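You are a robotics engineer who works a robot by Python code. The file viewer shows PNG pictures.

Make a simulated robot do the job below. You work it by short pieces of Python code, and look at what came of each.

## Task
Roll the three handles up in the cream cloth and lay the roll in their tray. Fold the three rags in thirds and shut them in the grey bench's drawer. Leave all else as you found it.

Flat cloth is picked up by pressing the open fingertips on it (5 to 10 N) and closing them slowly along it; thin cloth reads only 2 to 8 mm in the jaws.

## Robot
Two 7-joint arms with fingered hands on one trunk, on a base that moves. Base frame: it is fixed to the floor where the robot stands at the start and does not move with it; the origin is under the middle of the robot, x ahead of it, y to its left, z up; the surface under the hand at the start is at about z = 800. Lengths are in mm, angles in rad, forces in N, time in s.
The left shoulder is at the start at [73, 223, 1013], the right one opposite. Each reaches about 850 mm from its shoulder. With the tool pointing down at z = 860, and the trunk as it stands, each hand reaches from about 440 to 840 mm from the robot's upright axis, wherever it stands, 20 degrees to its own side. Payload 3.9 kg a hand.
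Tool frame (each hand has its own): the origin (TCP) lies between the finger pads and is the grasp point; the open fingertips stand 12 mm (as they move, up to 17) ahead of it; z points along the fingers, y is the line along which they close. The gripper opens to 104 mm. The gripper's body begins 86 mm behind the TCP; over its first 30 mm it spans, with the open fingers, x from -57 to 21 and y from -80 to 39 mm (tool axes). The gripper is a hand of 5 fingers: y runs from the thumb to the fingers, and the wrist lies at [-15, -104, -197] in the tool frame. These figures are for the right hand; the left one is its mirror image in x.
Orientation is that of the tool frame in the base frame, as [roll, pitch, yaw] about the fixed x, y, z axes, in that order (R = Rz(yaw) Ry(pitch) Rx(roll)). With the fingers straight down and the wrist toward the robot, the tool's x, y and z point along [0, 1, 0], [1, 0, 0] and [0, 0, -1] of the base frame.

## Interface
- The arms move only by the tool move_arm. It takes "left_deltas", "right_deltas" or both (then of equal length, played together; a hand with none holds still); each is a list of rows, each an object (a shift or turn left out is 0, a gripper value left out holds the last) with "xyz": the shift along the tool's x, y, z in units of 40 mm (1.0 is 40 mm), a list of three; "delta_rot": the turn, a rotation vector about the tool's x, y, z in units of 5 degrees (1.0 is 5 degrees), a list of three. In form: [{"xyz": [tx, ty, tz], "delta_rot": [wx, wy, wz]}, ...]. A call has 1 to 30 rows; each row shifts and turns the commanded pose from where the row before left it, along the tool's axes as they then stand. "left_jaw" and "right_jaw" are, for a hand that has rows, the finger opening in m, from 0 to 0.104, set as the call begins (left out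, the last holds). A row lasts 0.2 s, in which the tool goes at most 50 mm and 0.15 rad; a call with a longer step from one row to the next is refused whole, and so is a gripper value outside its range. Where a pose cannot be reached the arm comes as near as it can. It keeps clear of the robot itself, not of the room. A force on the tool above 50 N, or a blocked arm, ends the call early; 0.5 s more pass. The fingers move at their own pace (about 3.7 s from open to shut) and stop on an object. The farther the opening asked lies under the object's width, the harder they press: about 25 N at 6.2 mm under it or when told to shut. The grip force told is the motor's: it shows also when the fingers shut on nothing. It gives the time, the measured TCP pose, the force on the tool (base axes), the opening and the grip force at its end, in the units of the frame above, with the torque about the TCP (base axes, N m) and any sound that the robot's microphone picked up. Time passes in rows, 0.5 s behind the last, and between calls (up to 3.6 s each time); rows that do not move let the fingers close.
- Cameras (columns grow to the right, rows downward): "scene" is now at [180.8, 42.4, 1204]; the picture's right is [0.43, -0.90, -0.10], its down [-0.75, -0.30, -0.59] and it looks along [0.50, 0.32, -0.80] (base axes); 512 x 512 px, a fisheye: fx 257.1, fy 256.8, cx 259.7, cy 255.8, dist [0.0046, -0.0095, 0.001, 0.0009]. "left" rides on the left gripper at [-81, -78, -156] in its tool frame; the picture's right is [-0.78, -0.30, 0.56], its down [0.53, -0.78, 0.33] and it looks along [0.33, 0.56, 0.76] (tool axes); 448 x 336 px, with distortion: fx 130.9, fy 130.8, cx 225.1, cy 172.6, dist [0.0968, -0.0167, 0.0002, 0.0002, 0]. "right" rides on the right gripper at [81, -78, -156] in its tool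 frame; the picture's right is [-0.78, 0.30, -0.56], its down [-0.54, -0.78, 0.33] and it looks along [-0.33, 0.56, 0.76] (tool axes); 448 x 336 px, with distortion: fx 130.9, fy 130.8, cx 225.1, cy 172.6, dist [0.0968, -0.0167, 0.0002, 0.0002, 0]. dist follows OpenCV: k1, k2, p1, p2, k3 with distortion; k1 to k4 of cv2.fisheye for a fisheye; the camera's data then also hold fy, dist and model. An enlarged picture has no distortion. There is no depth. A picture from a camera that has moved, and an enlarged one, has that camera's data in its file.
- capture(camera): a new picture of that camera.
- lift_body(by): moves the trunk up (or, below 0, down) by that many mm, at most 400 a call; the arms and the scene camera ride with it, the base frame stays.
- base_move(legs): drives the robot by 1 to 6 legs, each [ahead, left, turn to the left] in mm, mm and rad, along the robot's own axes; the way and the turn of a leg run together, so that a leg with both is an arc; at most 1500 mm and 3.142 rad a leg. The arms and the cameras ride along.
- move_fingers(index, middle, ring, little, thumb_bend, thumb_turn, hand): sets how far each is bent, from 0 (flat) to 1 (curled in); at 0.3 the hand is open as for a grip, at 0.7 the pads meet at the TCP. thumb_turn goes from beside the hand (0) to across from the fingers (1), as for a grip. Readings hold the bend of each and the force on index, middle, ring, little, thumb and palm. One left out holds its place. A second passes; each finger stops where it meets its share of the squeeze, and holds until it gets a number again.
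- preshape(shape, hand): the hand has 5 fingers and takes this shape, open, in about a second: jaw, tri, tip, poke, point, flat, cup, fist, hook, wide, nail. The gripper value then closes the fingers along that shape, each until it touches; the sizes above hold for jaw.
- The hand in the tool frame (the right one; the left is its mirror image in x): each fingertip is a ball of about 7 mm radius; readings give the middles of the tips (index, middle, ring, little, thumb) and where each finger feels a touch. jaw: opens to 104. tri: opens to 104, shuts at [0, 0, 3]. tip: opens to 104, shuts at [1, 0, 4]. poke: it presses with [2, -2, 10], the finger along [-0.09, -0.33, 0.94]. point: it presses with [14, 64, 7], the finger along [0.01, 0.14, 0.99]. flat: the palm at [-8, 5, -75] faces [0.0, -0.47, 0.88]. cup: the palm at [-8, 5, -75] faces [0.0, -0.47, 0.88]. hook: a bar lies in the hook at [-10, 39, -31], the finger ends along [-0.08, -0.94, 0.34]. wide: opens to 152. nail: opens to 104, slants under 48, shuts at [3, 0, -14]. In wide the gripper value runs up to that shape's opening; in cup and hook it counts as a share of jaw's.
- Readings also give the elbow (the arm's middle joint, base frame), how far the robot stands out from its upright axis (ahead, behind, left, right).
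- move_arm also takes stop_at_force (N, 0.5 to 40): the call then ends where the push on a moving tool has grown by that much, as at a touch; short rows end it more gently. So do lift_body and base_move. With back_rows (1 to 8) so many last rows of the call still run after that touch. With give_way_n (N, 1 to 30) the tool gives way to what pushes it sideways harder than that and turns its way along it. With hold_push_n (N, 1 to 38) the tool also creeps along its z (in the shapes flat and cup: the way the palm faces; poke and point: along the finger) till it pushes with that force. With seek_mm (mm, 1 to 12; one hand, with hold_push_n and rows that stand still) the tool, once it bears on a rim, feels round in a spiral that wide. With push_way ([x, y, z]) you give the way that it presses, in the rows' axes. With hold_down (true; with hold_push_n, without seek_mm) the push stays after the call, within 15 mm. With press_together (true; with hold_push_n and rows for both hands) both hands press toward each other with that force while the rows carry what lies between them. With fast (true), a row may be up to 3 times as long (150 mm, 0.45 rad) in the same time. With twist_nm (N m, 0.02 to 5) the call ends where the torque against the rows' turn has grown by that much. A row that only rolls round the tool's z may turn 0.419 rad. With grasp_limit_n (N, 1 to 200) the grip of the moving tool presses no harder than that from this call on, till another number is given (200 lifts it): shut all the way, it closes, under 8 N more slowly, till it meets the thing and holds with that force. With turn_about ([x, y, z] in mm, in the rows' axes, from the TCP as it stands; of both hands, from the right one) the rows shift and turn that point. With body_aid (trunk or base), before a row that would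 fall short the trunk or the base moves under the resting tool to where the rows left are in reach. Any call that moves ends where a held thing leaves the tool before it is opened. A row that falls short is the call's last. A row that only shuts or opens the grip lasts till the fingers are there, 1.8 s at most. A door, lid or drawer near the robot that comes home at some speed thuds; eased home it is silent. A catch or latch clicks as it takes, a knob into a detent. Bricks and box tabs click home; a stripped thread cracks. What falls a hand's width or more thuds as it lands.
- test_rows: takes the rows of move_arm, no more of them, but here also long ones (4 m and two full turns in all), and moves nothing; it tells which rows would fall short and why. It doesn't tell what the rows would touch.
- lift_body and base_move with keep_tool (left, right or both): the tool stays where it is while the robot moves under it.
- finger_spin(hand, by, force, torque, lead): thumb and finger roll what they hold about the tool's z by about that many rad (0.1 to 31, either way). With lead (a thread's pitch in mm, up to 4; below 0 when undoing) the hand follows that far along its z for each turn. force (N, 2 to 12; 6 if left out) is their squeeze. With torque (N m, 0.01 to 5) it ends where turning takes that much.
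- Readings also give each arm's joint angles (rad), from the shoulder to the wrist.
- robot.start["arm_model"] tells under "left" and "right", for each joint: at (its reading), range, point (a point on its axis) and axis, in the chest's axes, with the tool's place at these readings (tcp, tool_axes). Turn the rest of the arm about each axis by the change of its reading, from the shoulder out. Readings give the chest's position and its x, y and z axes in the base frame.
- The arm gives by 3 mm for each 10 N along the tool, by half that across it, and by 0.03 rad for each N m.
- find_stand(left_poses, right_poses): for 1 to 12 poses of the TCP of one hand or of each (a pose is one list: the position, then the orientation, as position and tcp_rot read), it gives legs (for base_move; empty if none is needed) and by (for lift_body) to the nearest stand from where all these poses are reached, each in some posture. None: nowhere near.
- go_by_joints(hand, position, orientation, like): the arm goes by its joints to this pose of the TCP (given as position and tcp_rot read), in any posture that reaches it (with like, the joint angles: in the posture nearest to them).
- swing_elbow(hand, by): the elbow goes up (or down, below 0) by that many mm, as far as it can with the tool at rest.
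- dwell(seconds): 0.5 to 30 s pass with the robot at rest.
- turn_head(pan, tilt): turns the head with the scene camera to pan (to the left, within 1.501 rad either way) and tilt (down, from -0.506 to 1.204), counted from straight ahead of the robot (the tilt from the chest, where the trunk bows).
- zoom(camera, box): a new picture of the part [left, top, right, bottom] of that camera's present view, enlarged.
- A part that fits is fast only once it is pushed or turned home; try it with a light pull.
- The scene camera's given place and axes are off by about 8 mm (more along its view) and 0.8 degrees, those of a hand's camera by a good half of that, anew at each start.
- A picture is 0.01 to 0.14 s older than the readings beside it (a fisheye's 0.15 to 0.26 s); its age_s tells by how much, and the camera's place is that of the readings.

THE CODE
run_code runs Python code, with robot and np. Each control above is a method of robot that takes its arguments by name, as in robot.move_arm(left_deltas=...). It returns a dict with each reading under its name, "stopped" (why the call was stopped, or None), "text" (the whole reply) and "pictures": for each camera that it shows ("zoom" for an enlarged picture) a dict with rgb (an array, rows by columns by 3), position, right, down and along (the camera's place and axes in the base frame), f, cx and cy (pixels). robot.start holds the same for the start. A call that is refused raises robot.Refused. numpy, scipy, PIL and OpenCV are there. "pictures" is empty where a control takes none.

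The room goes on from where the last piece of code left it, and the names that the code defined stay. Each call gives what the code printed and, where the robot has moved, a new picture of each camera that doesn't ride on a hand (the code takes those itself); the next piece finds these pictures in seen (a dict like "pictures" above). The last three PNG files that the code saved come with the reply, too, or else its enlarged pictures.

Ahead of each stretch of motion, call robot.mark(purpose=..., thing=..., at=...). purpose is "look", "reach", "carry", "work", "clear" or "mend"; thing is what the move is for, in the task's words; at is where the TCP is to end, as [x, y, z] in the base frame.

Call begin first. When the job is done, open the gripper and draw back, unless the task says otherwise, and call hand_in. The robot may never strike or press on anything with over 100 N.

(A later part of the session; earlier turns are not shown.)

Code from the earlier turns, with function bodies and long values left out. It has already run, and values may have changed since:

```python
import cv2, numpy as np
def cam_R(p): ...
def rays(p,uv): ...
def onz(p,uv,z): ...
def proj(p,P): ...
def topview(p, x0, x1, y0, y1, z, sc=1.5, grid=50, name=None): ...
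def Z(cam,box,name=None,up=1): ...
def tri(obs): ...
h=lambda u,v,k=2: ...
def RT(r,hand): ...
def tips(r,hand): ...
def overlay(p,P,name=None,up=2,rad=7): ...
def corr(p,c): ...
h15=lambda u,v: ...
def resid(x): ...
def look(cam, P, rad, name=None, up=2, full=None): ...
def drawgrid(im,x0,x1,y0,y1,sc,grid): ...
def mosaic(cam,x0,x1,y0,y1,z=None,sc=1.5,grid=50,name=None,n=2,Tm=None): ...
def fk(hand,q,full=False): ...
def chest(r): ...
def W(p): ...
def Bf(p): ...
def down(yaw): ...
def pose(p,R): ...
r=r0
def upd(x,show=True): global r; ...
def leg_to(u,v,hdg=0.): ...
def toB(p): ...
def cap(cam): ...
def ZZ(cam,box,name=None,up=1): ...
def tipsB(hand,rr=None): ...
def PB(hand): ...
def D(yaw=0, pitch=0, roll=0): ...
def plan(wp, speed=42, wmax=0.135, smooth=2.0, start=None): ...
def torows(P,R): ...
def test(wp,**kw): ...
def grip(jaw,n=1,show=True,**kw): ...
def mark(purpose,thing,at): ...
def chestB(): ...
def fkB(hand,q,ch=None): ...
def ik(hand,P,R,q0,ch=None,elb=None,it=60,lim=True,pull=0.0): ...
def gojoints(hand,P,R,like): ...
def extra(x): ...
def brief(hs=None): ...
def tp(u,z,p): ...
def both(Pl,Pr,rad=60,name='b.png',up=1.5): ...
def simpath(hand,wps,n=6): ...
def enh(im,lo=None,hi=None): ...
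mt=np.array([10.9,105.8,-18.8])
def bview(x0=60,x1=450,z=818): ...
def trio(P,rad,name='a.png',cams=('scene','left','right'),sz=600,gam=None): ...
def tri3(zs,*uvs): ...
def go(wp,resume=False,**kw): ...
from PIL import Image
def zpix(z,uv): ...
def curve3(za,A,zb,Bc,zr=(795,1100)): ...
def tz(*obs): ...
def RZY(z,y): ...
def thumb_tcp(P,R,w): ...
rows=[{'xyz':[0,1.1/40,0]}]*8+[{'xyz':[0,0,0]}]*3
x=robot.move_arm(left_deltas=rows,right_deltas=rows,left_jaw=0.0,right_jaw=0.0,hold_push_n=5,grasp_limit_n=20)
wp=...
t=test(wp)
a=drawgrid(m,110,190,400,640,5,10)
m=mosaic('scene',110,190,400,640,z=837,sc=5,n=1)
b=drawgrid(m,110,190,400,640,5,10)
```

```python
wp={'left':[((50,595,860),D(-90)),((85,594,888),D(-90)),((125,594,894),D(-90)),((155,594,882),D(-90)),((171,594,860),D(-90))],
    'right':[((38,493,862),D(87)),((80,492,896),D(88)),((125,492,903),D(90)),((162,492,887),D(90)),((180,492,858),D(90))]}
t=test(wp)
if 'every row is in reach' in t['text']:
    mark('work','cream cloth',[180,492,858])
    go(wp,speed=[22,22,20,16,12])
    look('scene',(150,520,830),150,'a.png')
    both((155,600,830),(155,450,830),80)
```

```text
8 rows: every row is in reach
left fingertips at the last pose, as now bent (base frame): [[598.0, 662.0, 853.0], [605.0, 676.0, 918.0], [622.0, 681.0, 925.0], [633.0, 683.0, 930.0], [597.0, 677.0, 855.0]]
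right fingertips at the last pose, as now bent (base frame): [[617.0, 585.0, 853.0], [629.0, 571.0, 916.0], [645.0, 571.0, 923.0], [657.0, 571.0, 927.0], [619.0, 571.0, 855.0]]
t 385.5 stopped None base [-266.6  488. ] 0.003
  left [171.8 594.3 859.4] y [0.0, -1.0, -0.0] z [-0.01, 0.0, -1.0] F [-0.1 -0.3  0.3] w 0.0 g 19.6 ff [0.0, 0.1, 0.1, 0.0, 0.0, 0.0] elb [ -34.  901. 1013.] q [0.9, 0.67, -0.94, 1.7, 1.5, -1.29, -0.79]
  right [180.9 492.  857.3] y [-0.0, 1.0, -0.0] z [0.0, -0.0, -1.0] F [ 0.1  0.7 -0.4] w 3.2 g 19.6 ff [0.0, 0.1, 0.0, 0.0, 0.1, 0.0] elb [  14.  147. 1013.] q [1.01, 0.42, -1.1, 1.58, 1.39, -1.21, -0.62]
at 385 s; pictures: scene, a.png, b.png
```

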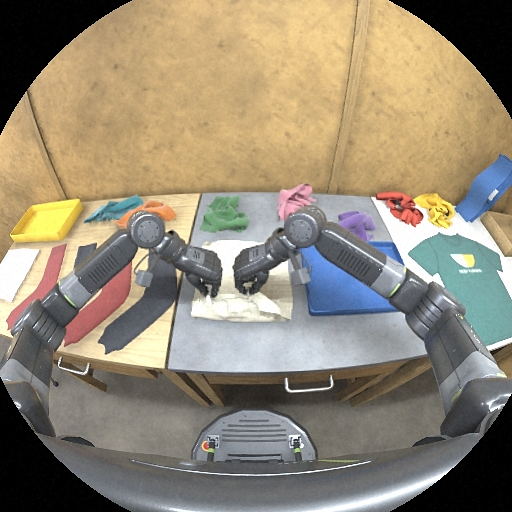

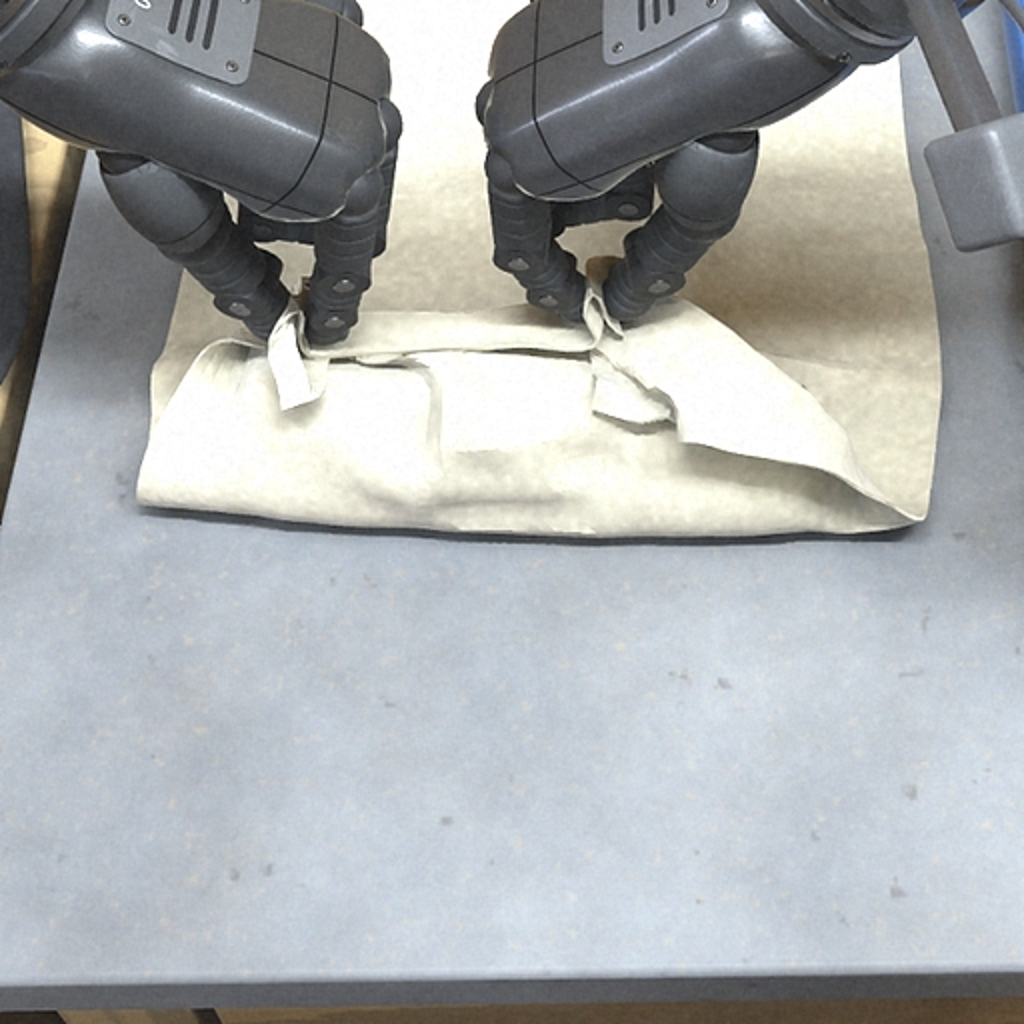

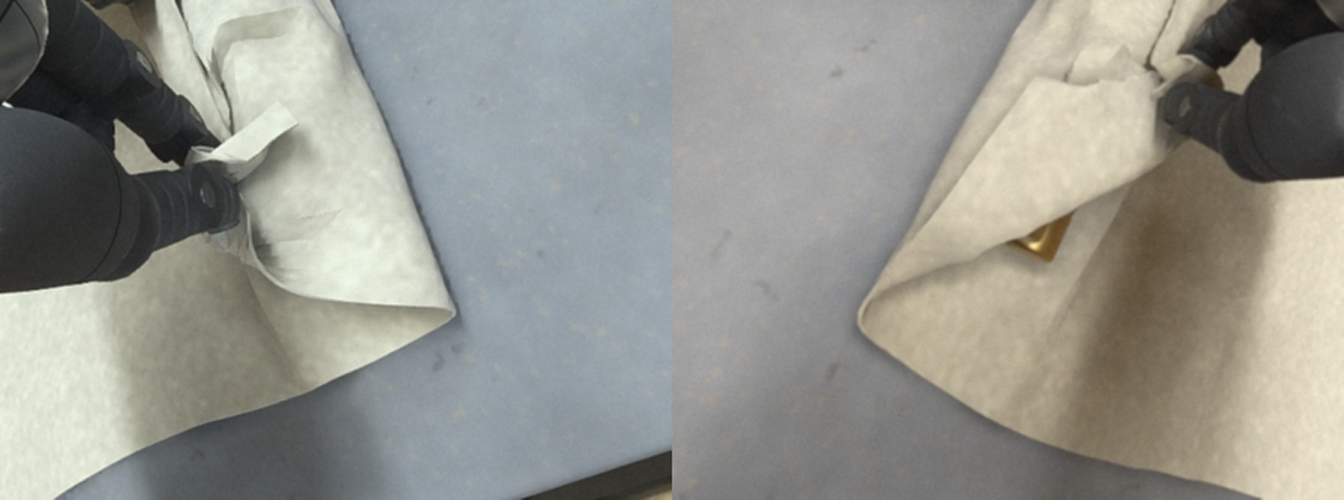

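```python
m=mosaic('scene',90,230,370,670,z=812,sc=4,n=1); Image.fromarray(drawgrid((255*(m/255.)**2.5).astype(np.uint8),90,230,370,670,4,10)).save('a.png')
z1=trio((155,450,830),55,'b.png',cams=('scene','right'),sz=650,gam=1.6)
```

```text
offsets [   0  650 1524]
at 385 s; pictures: a.png, b.png
```

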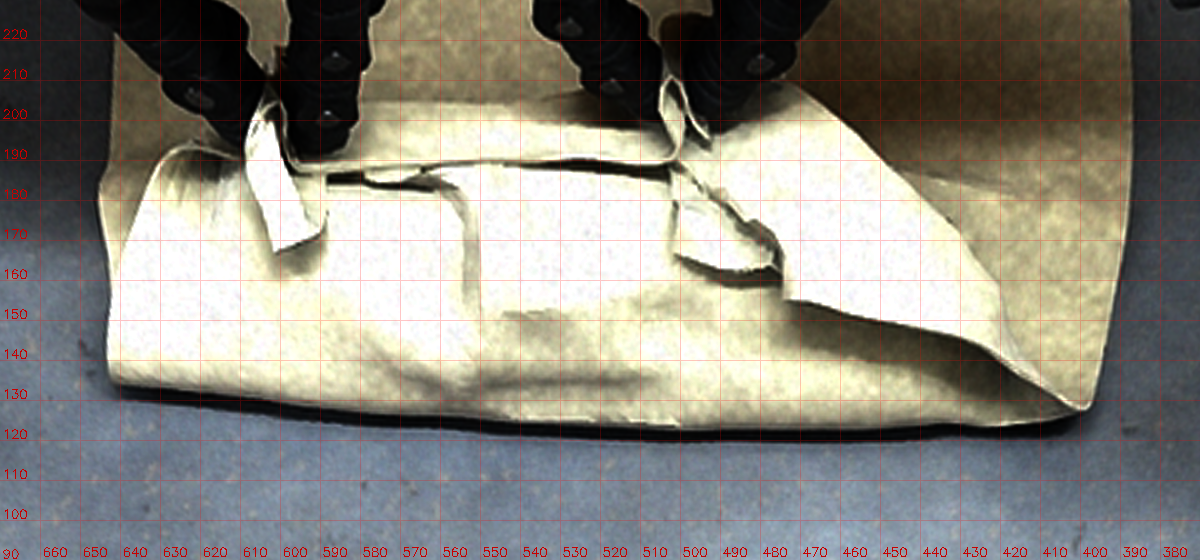

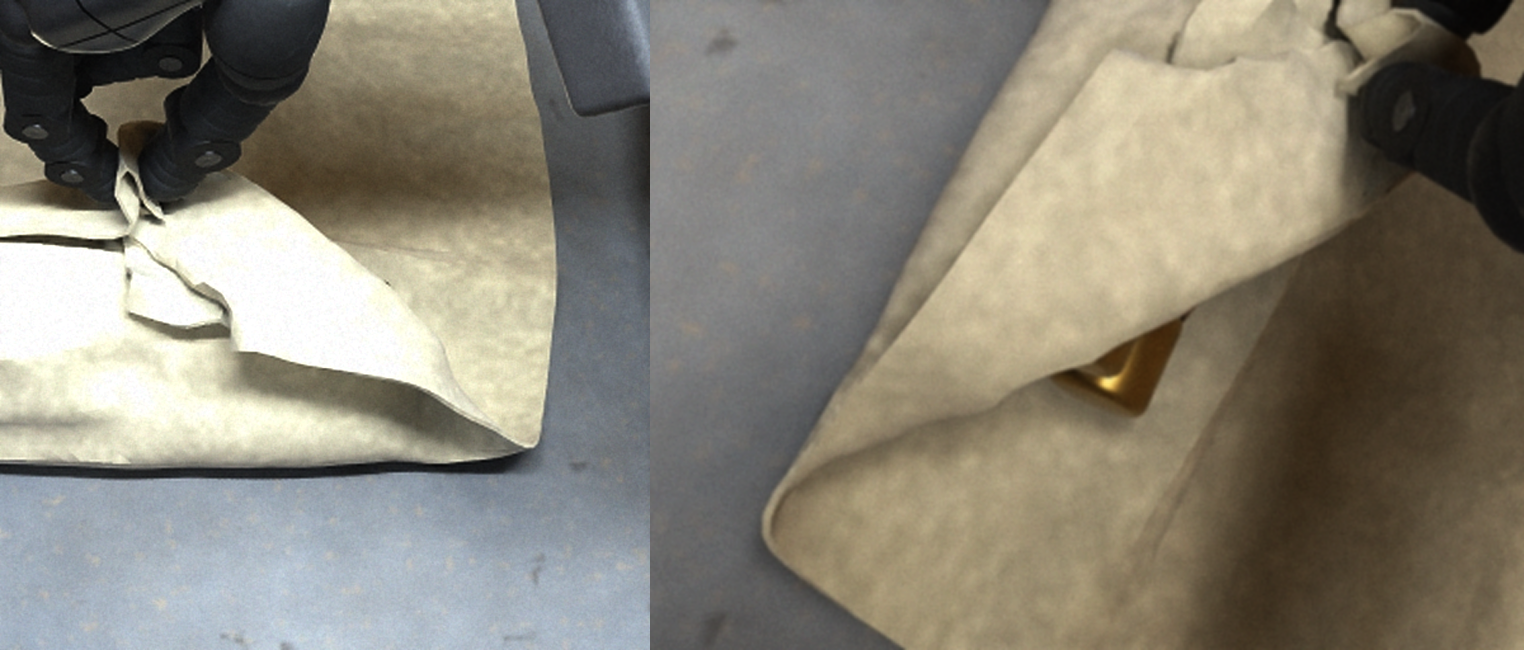

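```python
mark('clear','cream cloth',[190,470,885])
go({'left':[((172,594,848),D(-90))],'right':[((183,491,842),D(90))]},speed=8,show=False)
go({'left':[((176,598,849),D(-90))],'right':[((187,487,843),D(90))]},jaw=26,speed=3,still=1,show=False)
go({'left':[((180,604,868),D(-90)),((178,625,895),D(-88))],'right':[((190,480,865),D(90)),((190,440,895),D(88))]},speed=[16,28],resume=True)
m=mosaic('scene',90,230,370,670,z=825,sc=4,n=1); Image.fromarray(drawgrid((255*(m/255.)**2.5).astype(np.uint8),90,230,370,670,4,10)).save('a.png')
both((155,580,830),(155,470,830),80)
```

```text
t 391.5 stopped None base [-266.6  488. ] 0.003
  left [178.  625.1 895.4] y [0.04, -1.0, 0.0] z [-0.0, -0.0, -1.0] F [ 0.1  0.2 -0.2] w 28.2 g 0.0 ff [0.0, 0.0, 0.1, 0.1, 0.1, 0.0] elb [ -39.  919. 1030.] q [0.94, 0.74, -0.88, 1.72, 1.56, -1.35, -0.78]
  right [189.6 440.5 895. ] y [0.04, 1.0, 0.01] z [0.0, 0.01, -1.0] F [ 0.3  0.1 -0.6] w 26.6 g 0.0 ff [0.1, 0.0, 0.0, 0.1, 0.0, 0.0] elb [   4.  110. 1029.] q [1.04, 0.54, -1.02, 1.65, 1.47, -1.28, -0.62]
at 392 s; pictures: scene, a.png, b.png
```

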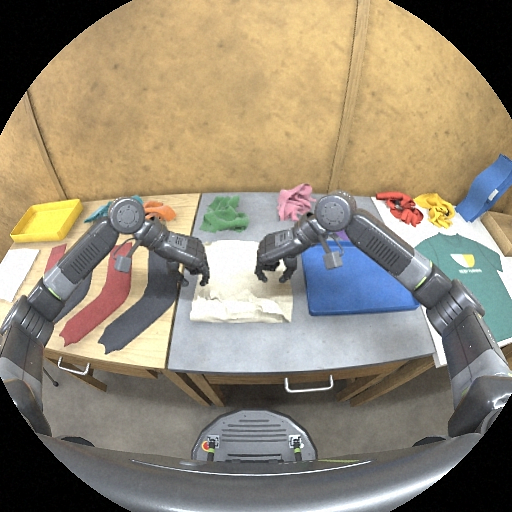

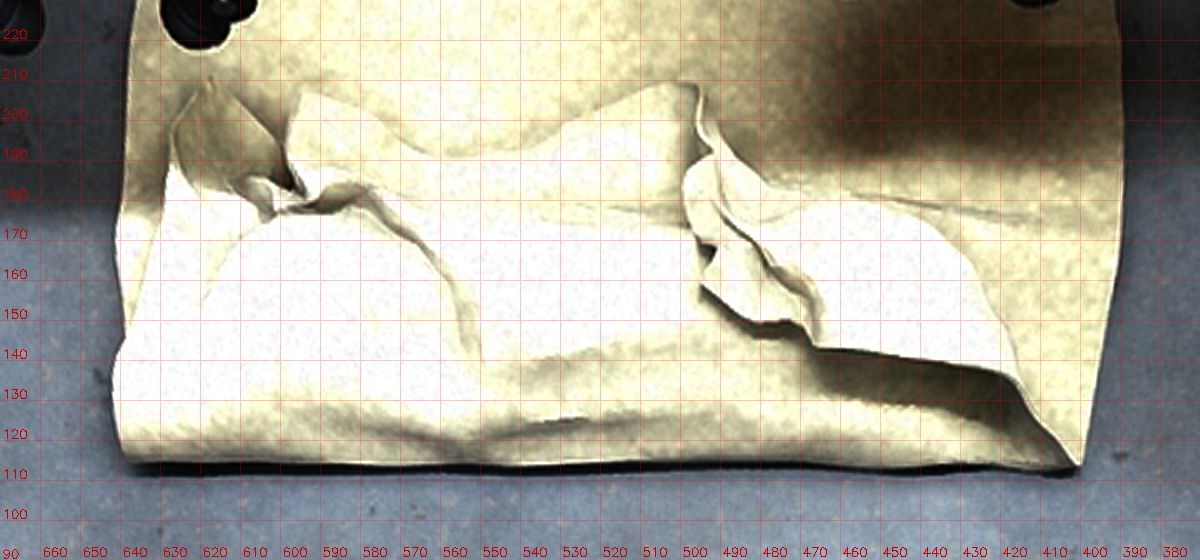

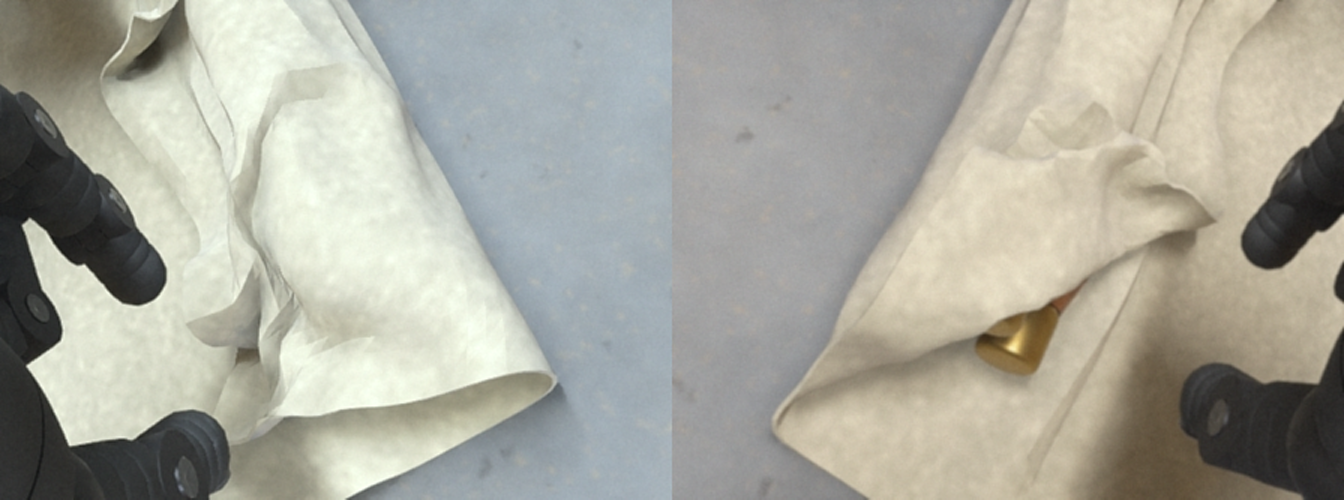

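```python
z1=trio((160,450,825),45,'a.png',cams=('scene','right'),sz=700,gam=1.3)
z2=trio((170,590,825),55,'b.png',cams=('scene','left'),sz=700,gam=2)
for p in [(160.5,434,815.7),(147,434,837),(135,434,815.7)]: print(p,(proj(z1[1],[p])[0]*z1[1]['k']+[z1[1]['off'],0]).round())
```

```text
offsets [   0  700 1642]
offsets [   0  700 1642]
(160.5, 434, 815.7) [1123.  467.]
(147, 434, 837) [1075.  374.]
(135, 434, 815.7) [915. 368.]
at 392 s; pictures: a.png, b.png
```

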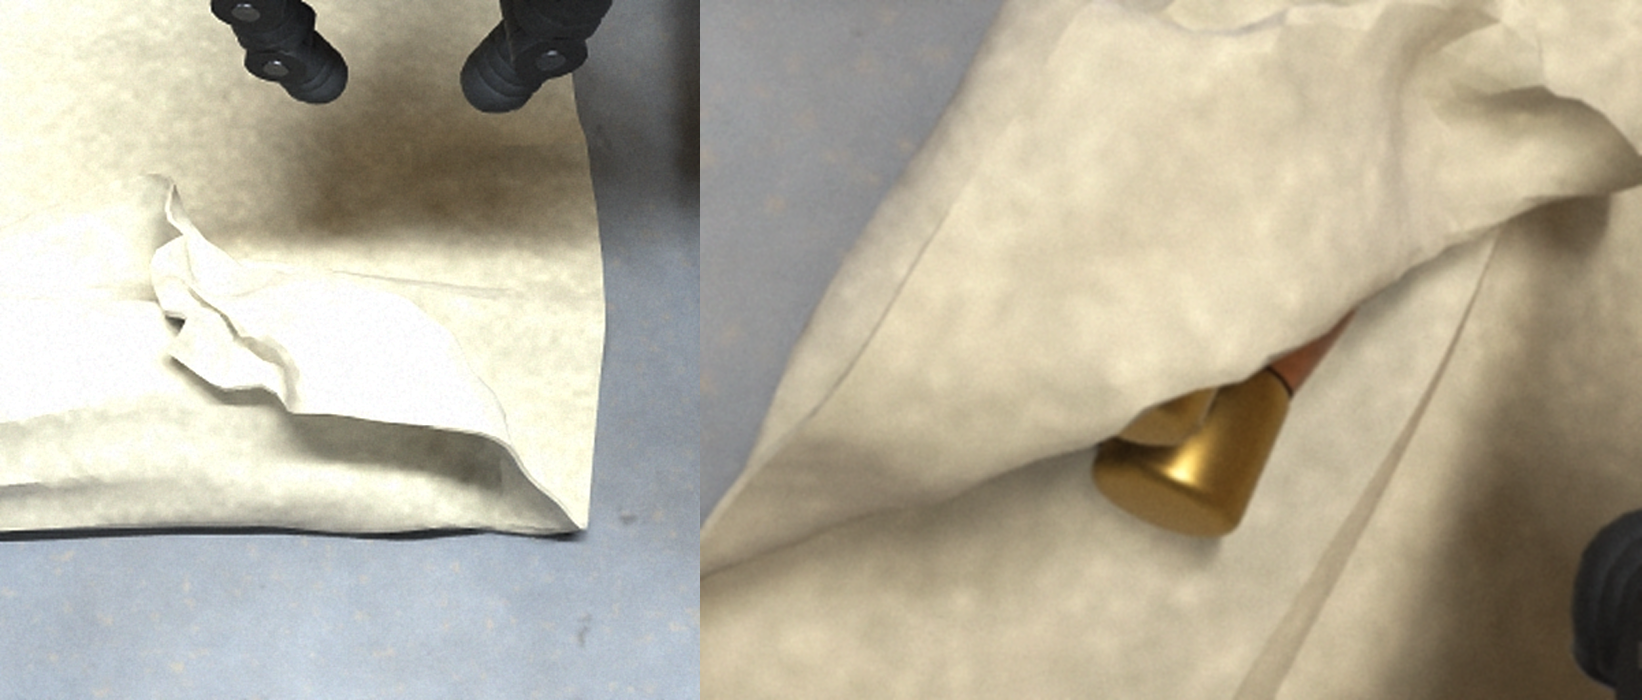

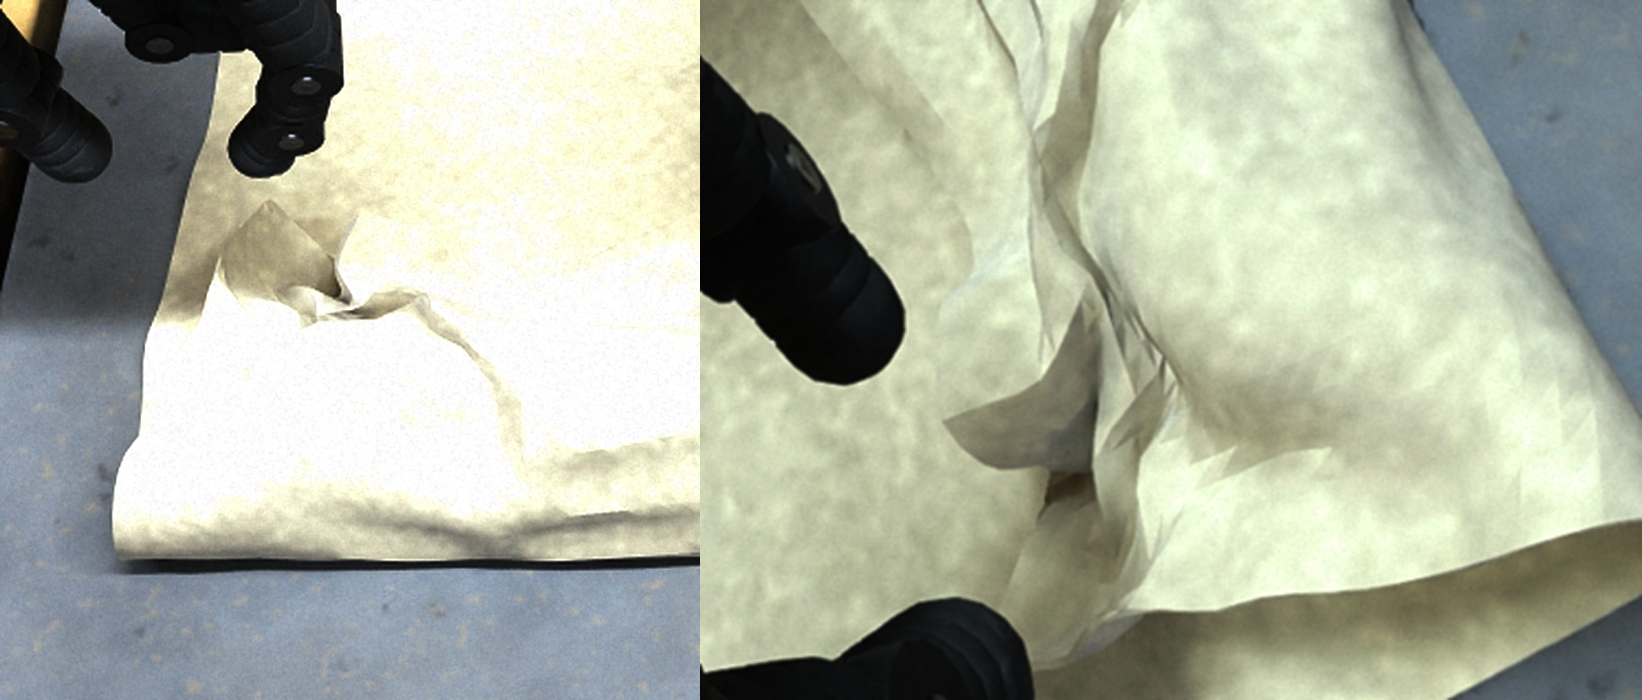

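```python
Rf=D(0,23)
def ftcp(tip,R): return np.array(tip,float)-R@np.array(mt)
L=[((150,590,880),D(-55,8)),(ftcp((172,530,900),D(-18,18)),D(-18,18)),(ftcp((168,521,876),Rf),Rf)]
Rt=[((215,385,893),D(88)),((245,345,885),D(88)),((255,330,880),D(88))]
t=test({'left':L,'right':Rt})
if 'every row is in reach' in t['text']:
    mark('reach','cream cloth',L[-1][0])
    upd(robot.preshape(shape='flat',hand='left'),False)
    go({'left':L,'right':Rt},speed=[40,36,22])
    print(tipsB('left').round(1))
    z1=trio((160,520,835),130,'a.png',cams=('scene',),sz=800)
    both((160,540,835),(160,450,825),80)
```

```text
14 rows: every row is in reach
left fingertips at the last pose, as now bent (base frame): [[535.0, 580.0, 821.0], [492.0, 584.0, 859.0], [484.0, 599.0, 865.0], [479.0, 610.0, 871.0], [497.0, 575.0, 806.0]]
right fingertips at the last pose, as now bent (base frame): [[712.0, 440.0, 876.0], [724.0, 417.0, 927.0], [740.0, 416.0, 936.0], [751.0, 416.0, 942.0], [716.0, 399.0, 877.0]]
t 396.6 stopped None base [-266.6  488. ] 0.003
  left [ 78.5 511.1 817.2] y [0.92, -0.0, 0.39] z [0.39, 0.0, -0.92] F [-0.1  0.1 -0.3] w 0.0 g 0.1 ff [0.0, 0.0, 0.1, 0.0, 0.1, 0.1] elb [-225.  781.  857.] q [0.07, 0.27, -1.03, 2.2, -0.73, -1.41, 0.98]
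  right [254.8 329.9 880. ] y [0.03, 1.0, 0.01] z [0.0, 0.01, -1.0] F [ 0.2 -0.2 -0.6] w 26.6 g 0.1 ff [0.0, 0.0, 0.0, 0.0, 0.0, 0.0] elb [  -3.   89. 1042.] q [1.06, 0.61, -0.93, 1.32, 1.61, -1.37, -1.03]
[[157.1 498.2 876.8]
 [168.  521.2 877.1]
 [158.2 543.3 877.6]
 [134.8 565.7 880. ]
 [110.6 470.2 882.6]]
offsets [  0 800]
at 397 s; pictures: scene, a.png, b.png
```

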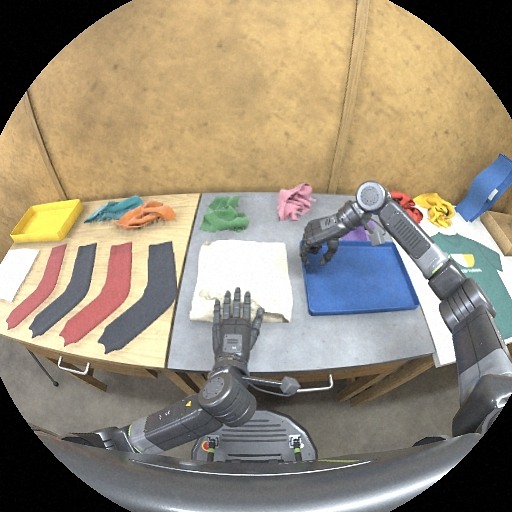

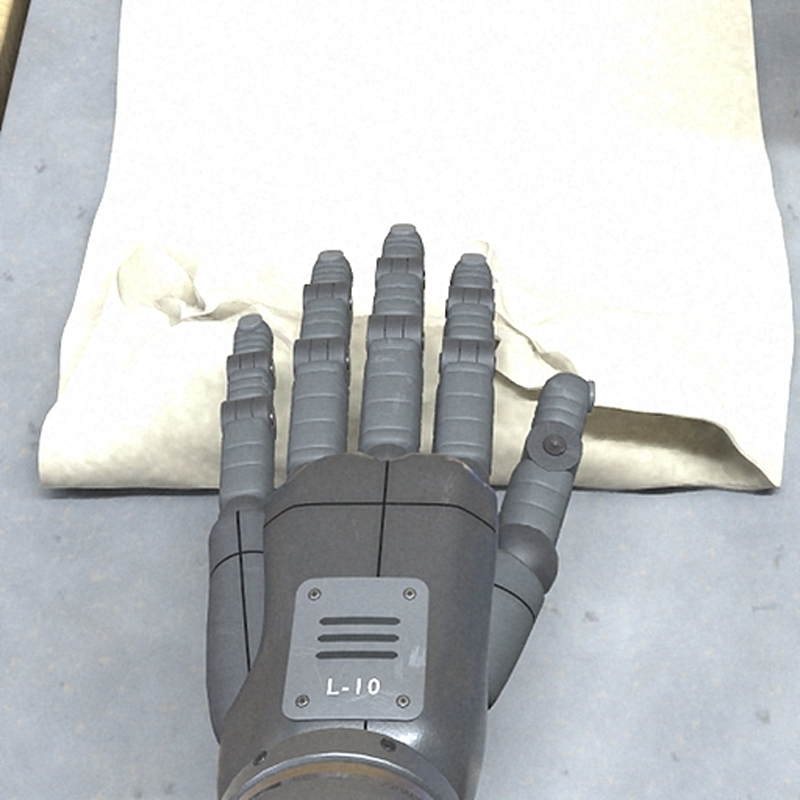

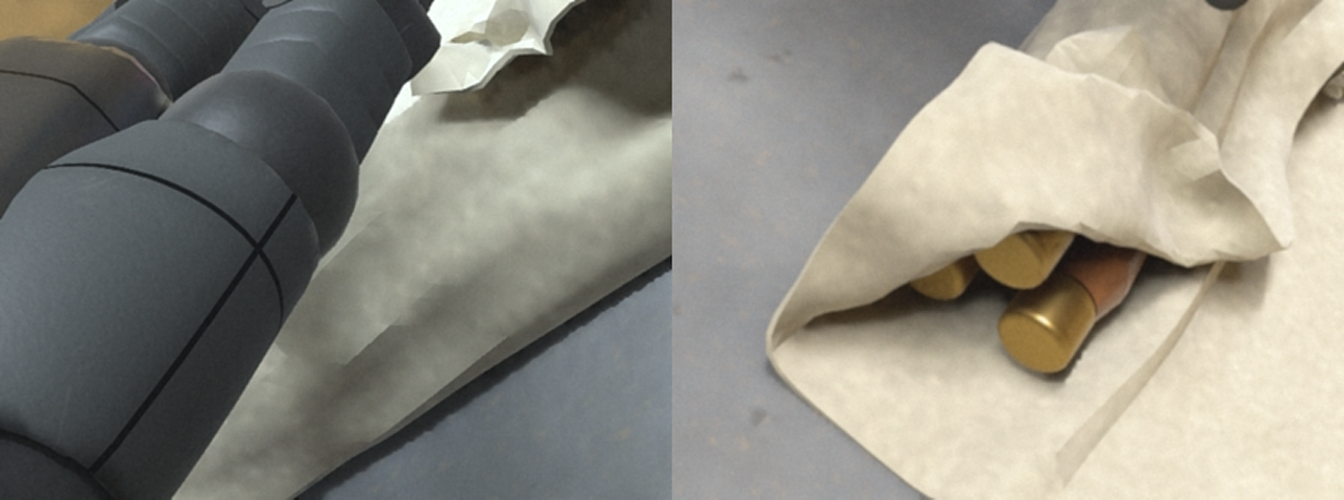

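```python
def onv(z,uv,v):
    d=rays(z,np.array(uv,float).reshape(-1,2)); o=np.array(z['position'],float); return o+d*((v-o[1])/d[:,1])[:,None]
def endview(u0,u1,v=434,z0=795,z1=875,sc=6,name='a.png',cam='right',gam=1.0):
    f=cap(cam); H=int((z1-z0)*sc); W_=int((u1-u0)*sc)
    Z,U=np.meshgrid(z1-(np.arange(H)+.5)/sc,u0+(np.arange(W_)+.5)/sc,indexing='ij'); P=np.stack([U,np.full(U.shape,v),Z],-1)
    uv=proj(f,P[::8,::8].reshape(-1,3)); ih,iw=f['rgb'].shape[:2]
    lo=np.clip(uv.min(0)-4,0,[iw-10,ih-10]); hi=np.clip(uv.max(0)+5,10,[iw,ih]); zz=ZZ(cam,[lo[0],lo[1],hi[0],hi[1]])
    u=proj(zz,P.reshape(-1,3)).reshape(H,W_,2).astype(np.float32); im=cv2.remap(np.ascontiguousarray(zz['rgb']),u[...,0],u[...,1],cv2.INTER_CUBIC)
    im=np.ascontiguousarray((255*(im/255.)**gam).astype(np.uint8)); ov=im.copy()
    for uu in range(int(np.ceil(u0/10)*10),int(u1),10):
        x=int((uu-u0)*sc); cv2.line(ov,(x,0),(x,H),(255,0,0),1); cv2.putText(im,str(uu),(x+2,H-4),0,.4,(255,0,0),1); cv2.putText(ov,str(uu),(x+2,H-4),0,.4,(255,0,0),1)
    for zv in range(int(np.ceil(z0/10)*10),int(z1),10):
        y=int((z1-zv)*sc); cv2.line(ov,(0,y),(W_,y),(255,0,0),1); cv2.putText(im,str(zv),(2,y-2),0,.4,(255,0,0),1); cv2.putText(ov,str(zv),(2,y-2),0,.4,(255,0,0),1)
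    im=(im*.7+ov*.3).astype(np.uint8)
    if name: Image.fromarray(im).save(name)
    return im
endview(90,260,z0=780,z1=890);
```

```text
at 397 s; pictures: a.png
```

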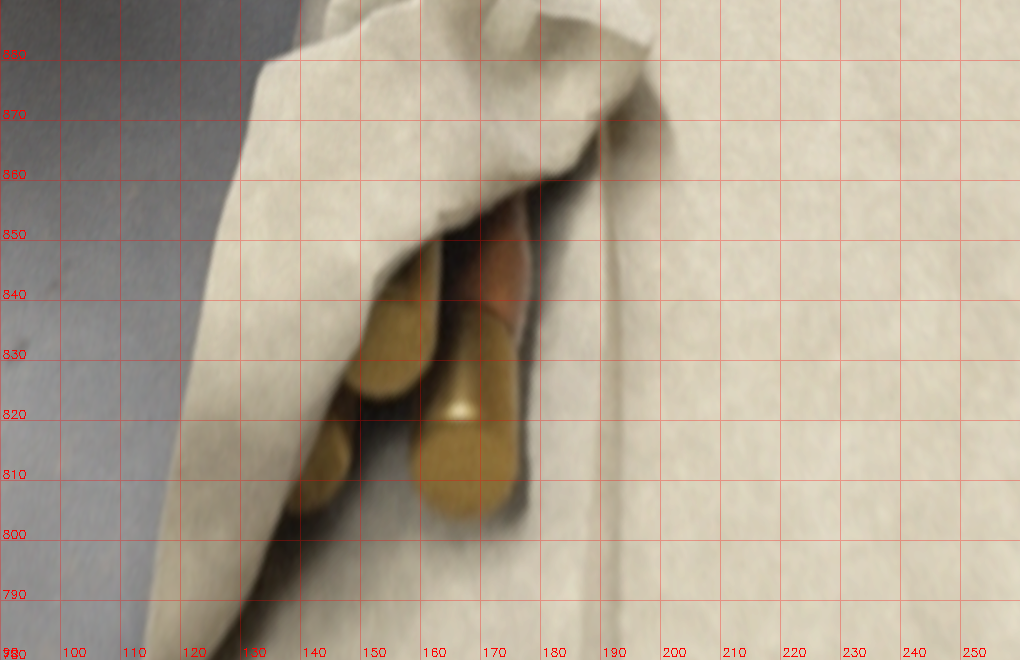

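```python
mark('work','cream cloth',ftcp((235,520,860),Rf))
go({'left':[(ftcp((170,520,854),Rf),Rf)]},speed=3,stop_at_force=1.8)
print(tipsB('left').round(1)[1])
endview(90,260,z0=780,z1=890);
```

```text
t 398.8 stopped None base [-266.6  488. ] 0.003
  left [ 80.  509.3 795.4] y [0.92, -0.0, 0.39] z [0.39, -0.0, -0.92] F [ 0.2 -0.   0. ] w 0.0 g 0.0 ff [0.0, 0.0, 0.0, 0.0, 0.0, 0.1] elb [-231.  785.  858.] q [0.05, 0.28, -1.03, 2.14, -0.74, -1.35, 1.04]
  right [254.7 329.9 880.1] y [0.03, 1.0, 0.01] z [0.0, 0.01, -1.0] F [ 0.2 -0.2 -0.6] w 26.6 g 0.0 ff [0.1, 0.0, 0.1, 0.1, 0.1, 0.0] elb [  -3.   89. 1042.] q [1.06, 0.61, -0.93, 1.32, 1.61, -1.37, -1.03]
[169.6 519.7 855. ]
at 399 s; pictures: scene, a.png
```

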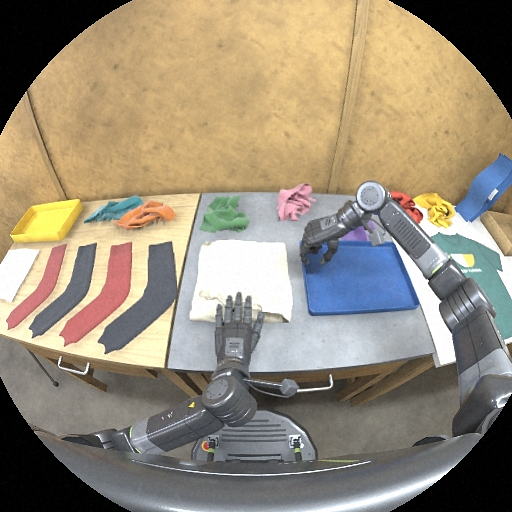

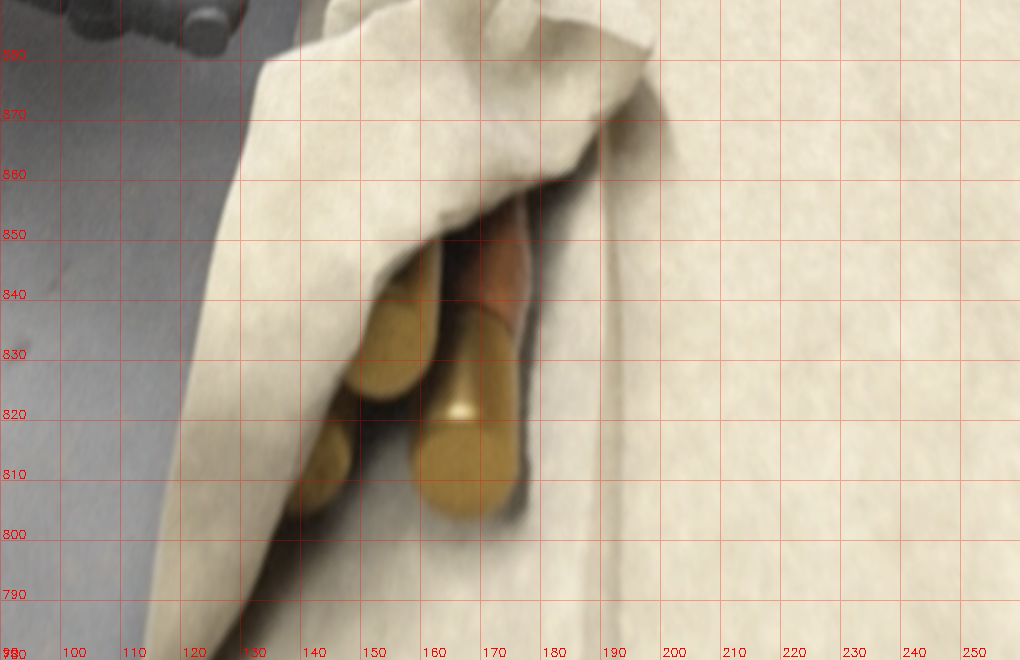

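```python
def push_rows(hand,ds,push,**kw):
    R=PB(hand)[1]
    rows=[{'xyz':(R.T@np.array(d,float)/40).tolist()} for d in ds]
    x=robot.move_arm(**{hand+'_deltas':rows},hold_push_n=push,**kw); upd(x,False); brief(); extra(x); return x
push_rows('left',[(0,0,-1),(0,0,0),(0,0,0),(4,0,0.5),(6,0,0.8),(7,0,.6),(8,0,0),(8,0,0),(8,0,0)],3.0)
print(tipsB('left').round(1)[1])
endview(90,260,z0=780,z1=890);
```

```text
t 401.1 stopped None base [-266.6  488. ] 0.003
  left [119.7 508.3 785.5] y [0.92, -0.0, 0.39] z [0.39, -0.01, -0.92] F [-0.7  0.2  1.3] w 0.0 g 0.1 ff [0.0, 0.1, 0.0, 0.1, 0.1, 0.0] elb [-207.  778.  858.] q [0.12, 0.26, -0.97, 2.04, -0.67, -1.28, 1.04]
  right [254.7 329.8 880. ] y [0.03, 1.0, 0.01] z [0.0, 0.01, -1.0] F [ 0.1 -0.3 -0.5] w 26.6 g 0.0 ff [0.1, 0.1, 0.0, 0.0, 0.0, 0.1] elb [  -3.   89. 1042.] q [1.06, 0.61, -0.93, 1.32, 1.61, -1.37, -1.03]
[209.1 518.8 845.4]
at 401 s; pictures: scene, a.png
```

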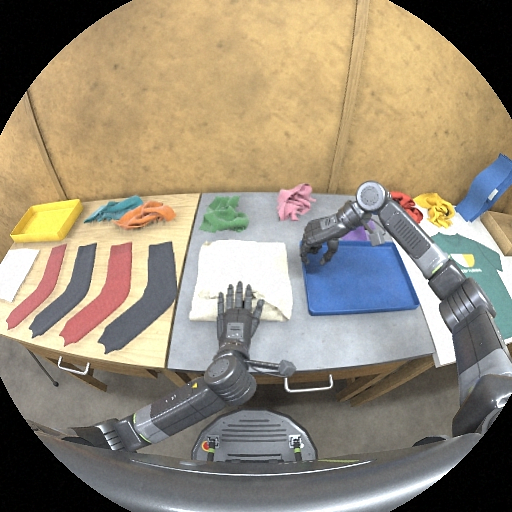

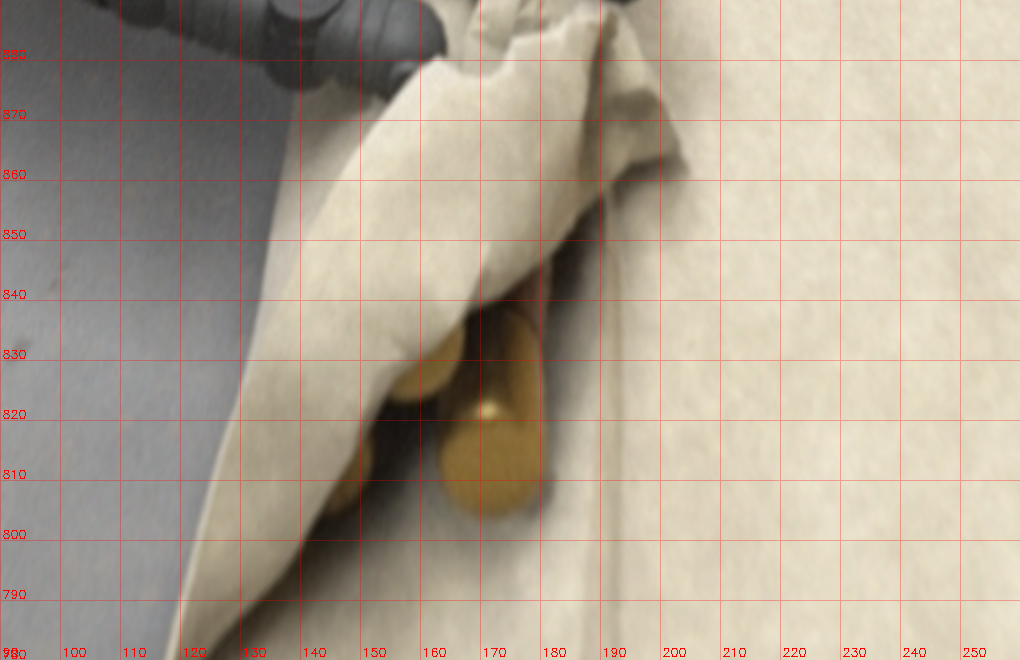

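```python
push_rows('left',[(0,0,0),(0,0,0),(3,0,0.3),(6,0,0.8),(7,0,.8),(8,0,0.4),(8,0,0),(8,0,0),(6,0,0)],3.5)
print(tipsB('left').round(1)[1])
endview(110,280,z0=780,z1=890);
look('scene',(190,520,830),130,'b.png')
```

```text
t 403.4 stopped None base [-266.6  488. ] 0.003
  left [165.3 508.6 783.6] y [0.92, -0.0, 0.4] z [0.4, -0.01, -0.92] F [-1.3  0.2  3.6] w 0.0 g 0.0 ff [0.1, 0.0, 0.0, 0.0, 0.1, 0.0] elb [-179.  769.  861.] q [0.2, 0.23, -0.91, 1.93, -0.58, -1.22, 1.02]
  right [254.6 329.8 880.1] y [0.03, 1.0, 0.01] z [0.0, 0.01, -1.0] F [ 0.2 -0.3 -0.6] w 26.6 g 0.0 ff [0.0, 0.0, 0.0, 0.0, 0.0, 0.0] elb [  -3.   89. 1042.] q [1.06, 0.61, -0.93, 1.32, 1.61, -1.37, -1.03]
[254.5 519.3 843.8]
at 404 s; pictures: scene, a.png, b.png
```

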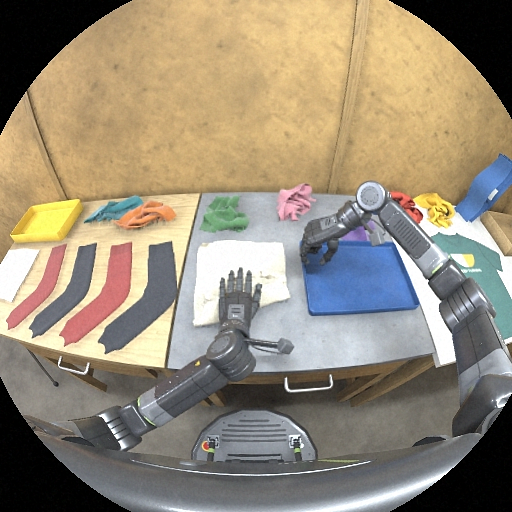

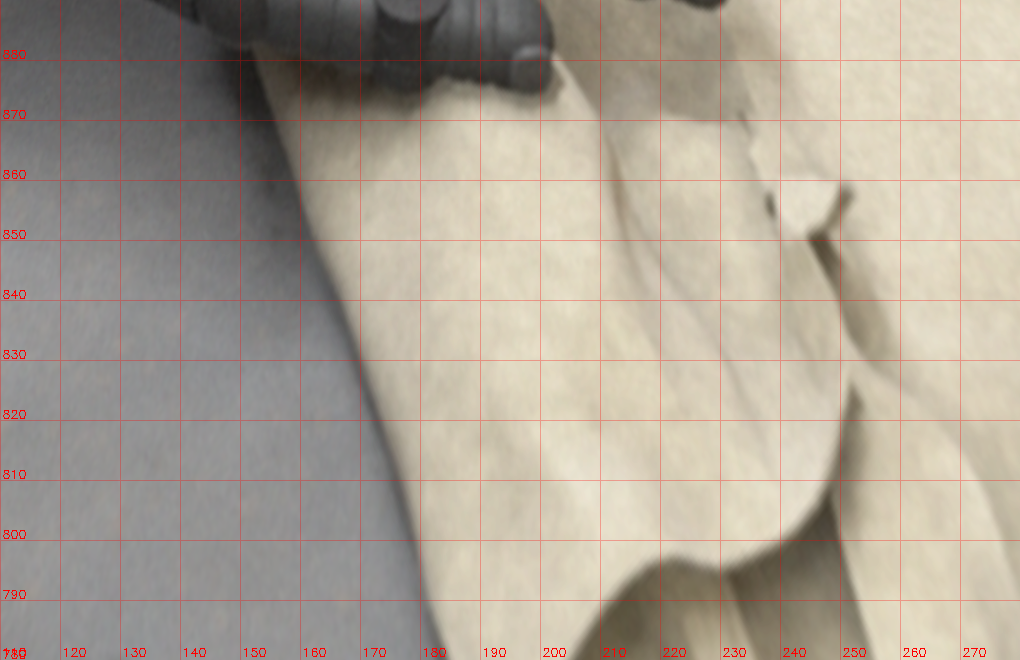

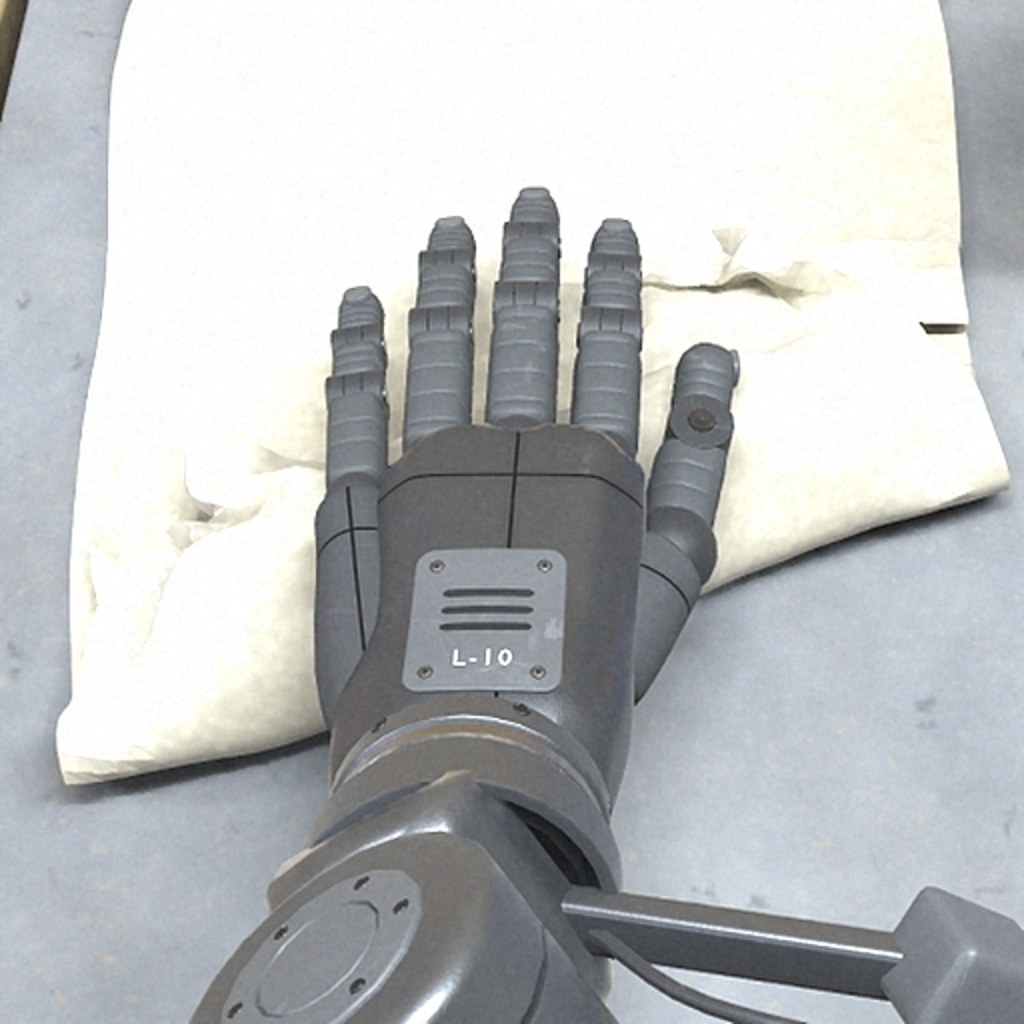

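```python
m=mosaic('scene',60,440,360,690,z=806,sc=2.6,n=1); Image.fromarray(drawgrid((255*(m/255.)**2.5).astype(np.uint8),60,440,360,690,2.6,25)).save('a.png')
both((190,480,825),(205,430,815),70)
print(tipsB('left').round(1)); print({k:r[k] for k in r if 'torque' in k})
```

```text
[[243.8 497.  845.4]
 [254.5 519.3 843.8]
 [244.7 541.4 844. ]
 [221.4 564.  846. ]
 [198.8 472.8 850.4]]
{'left_ft_torque': [-0.14, -0.19, -0.07], 'right_ft_torque': [0.06, 0.03, 0.03]}
at 404 s; pictures: a.png, b.png
```

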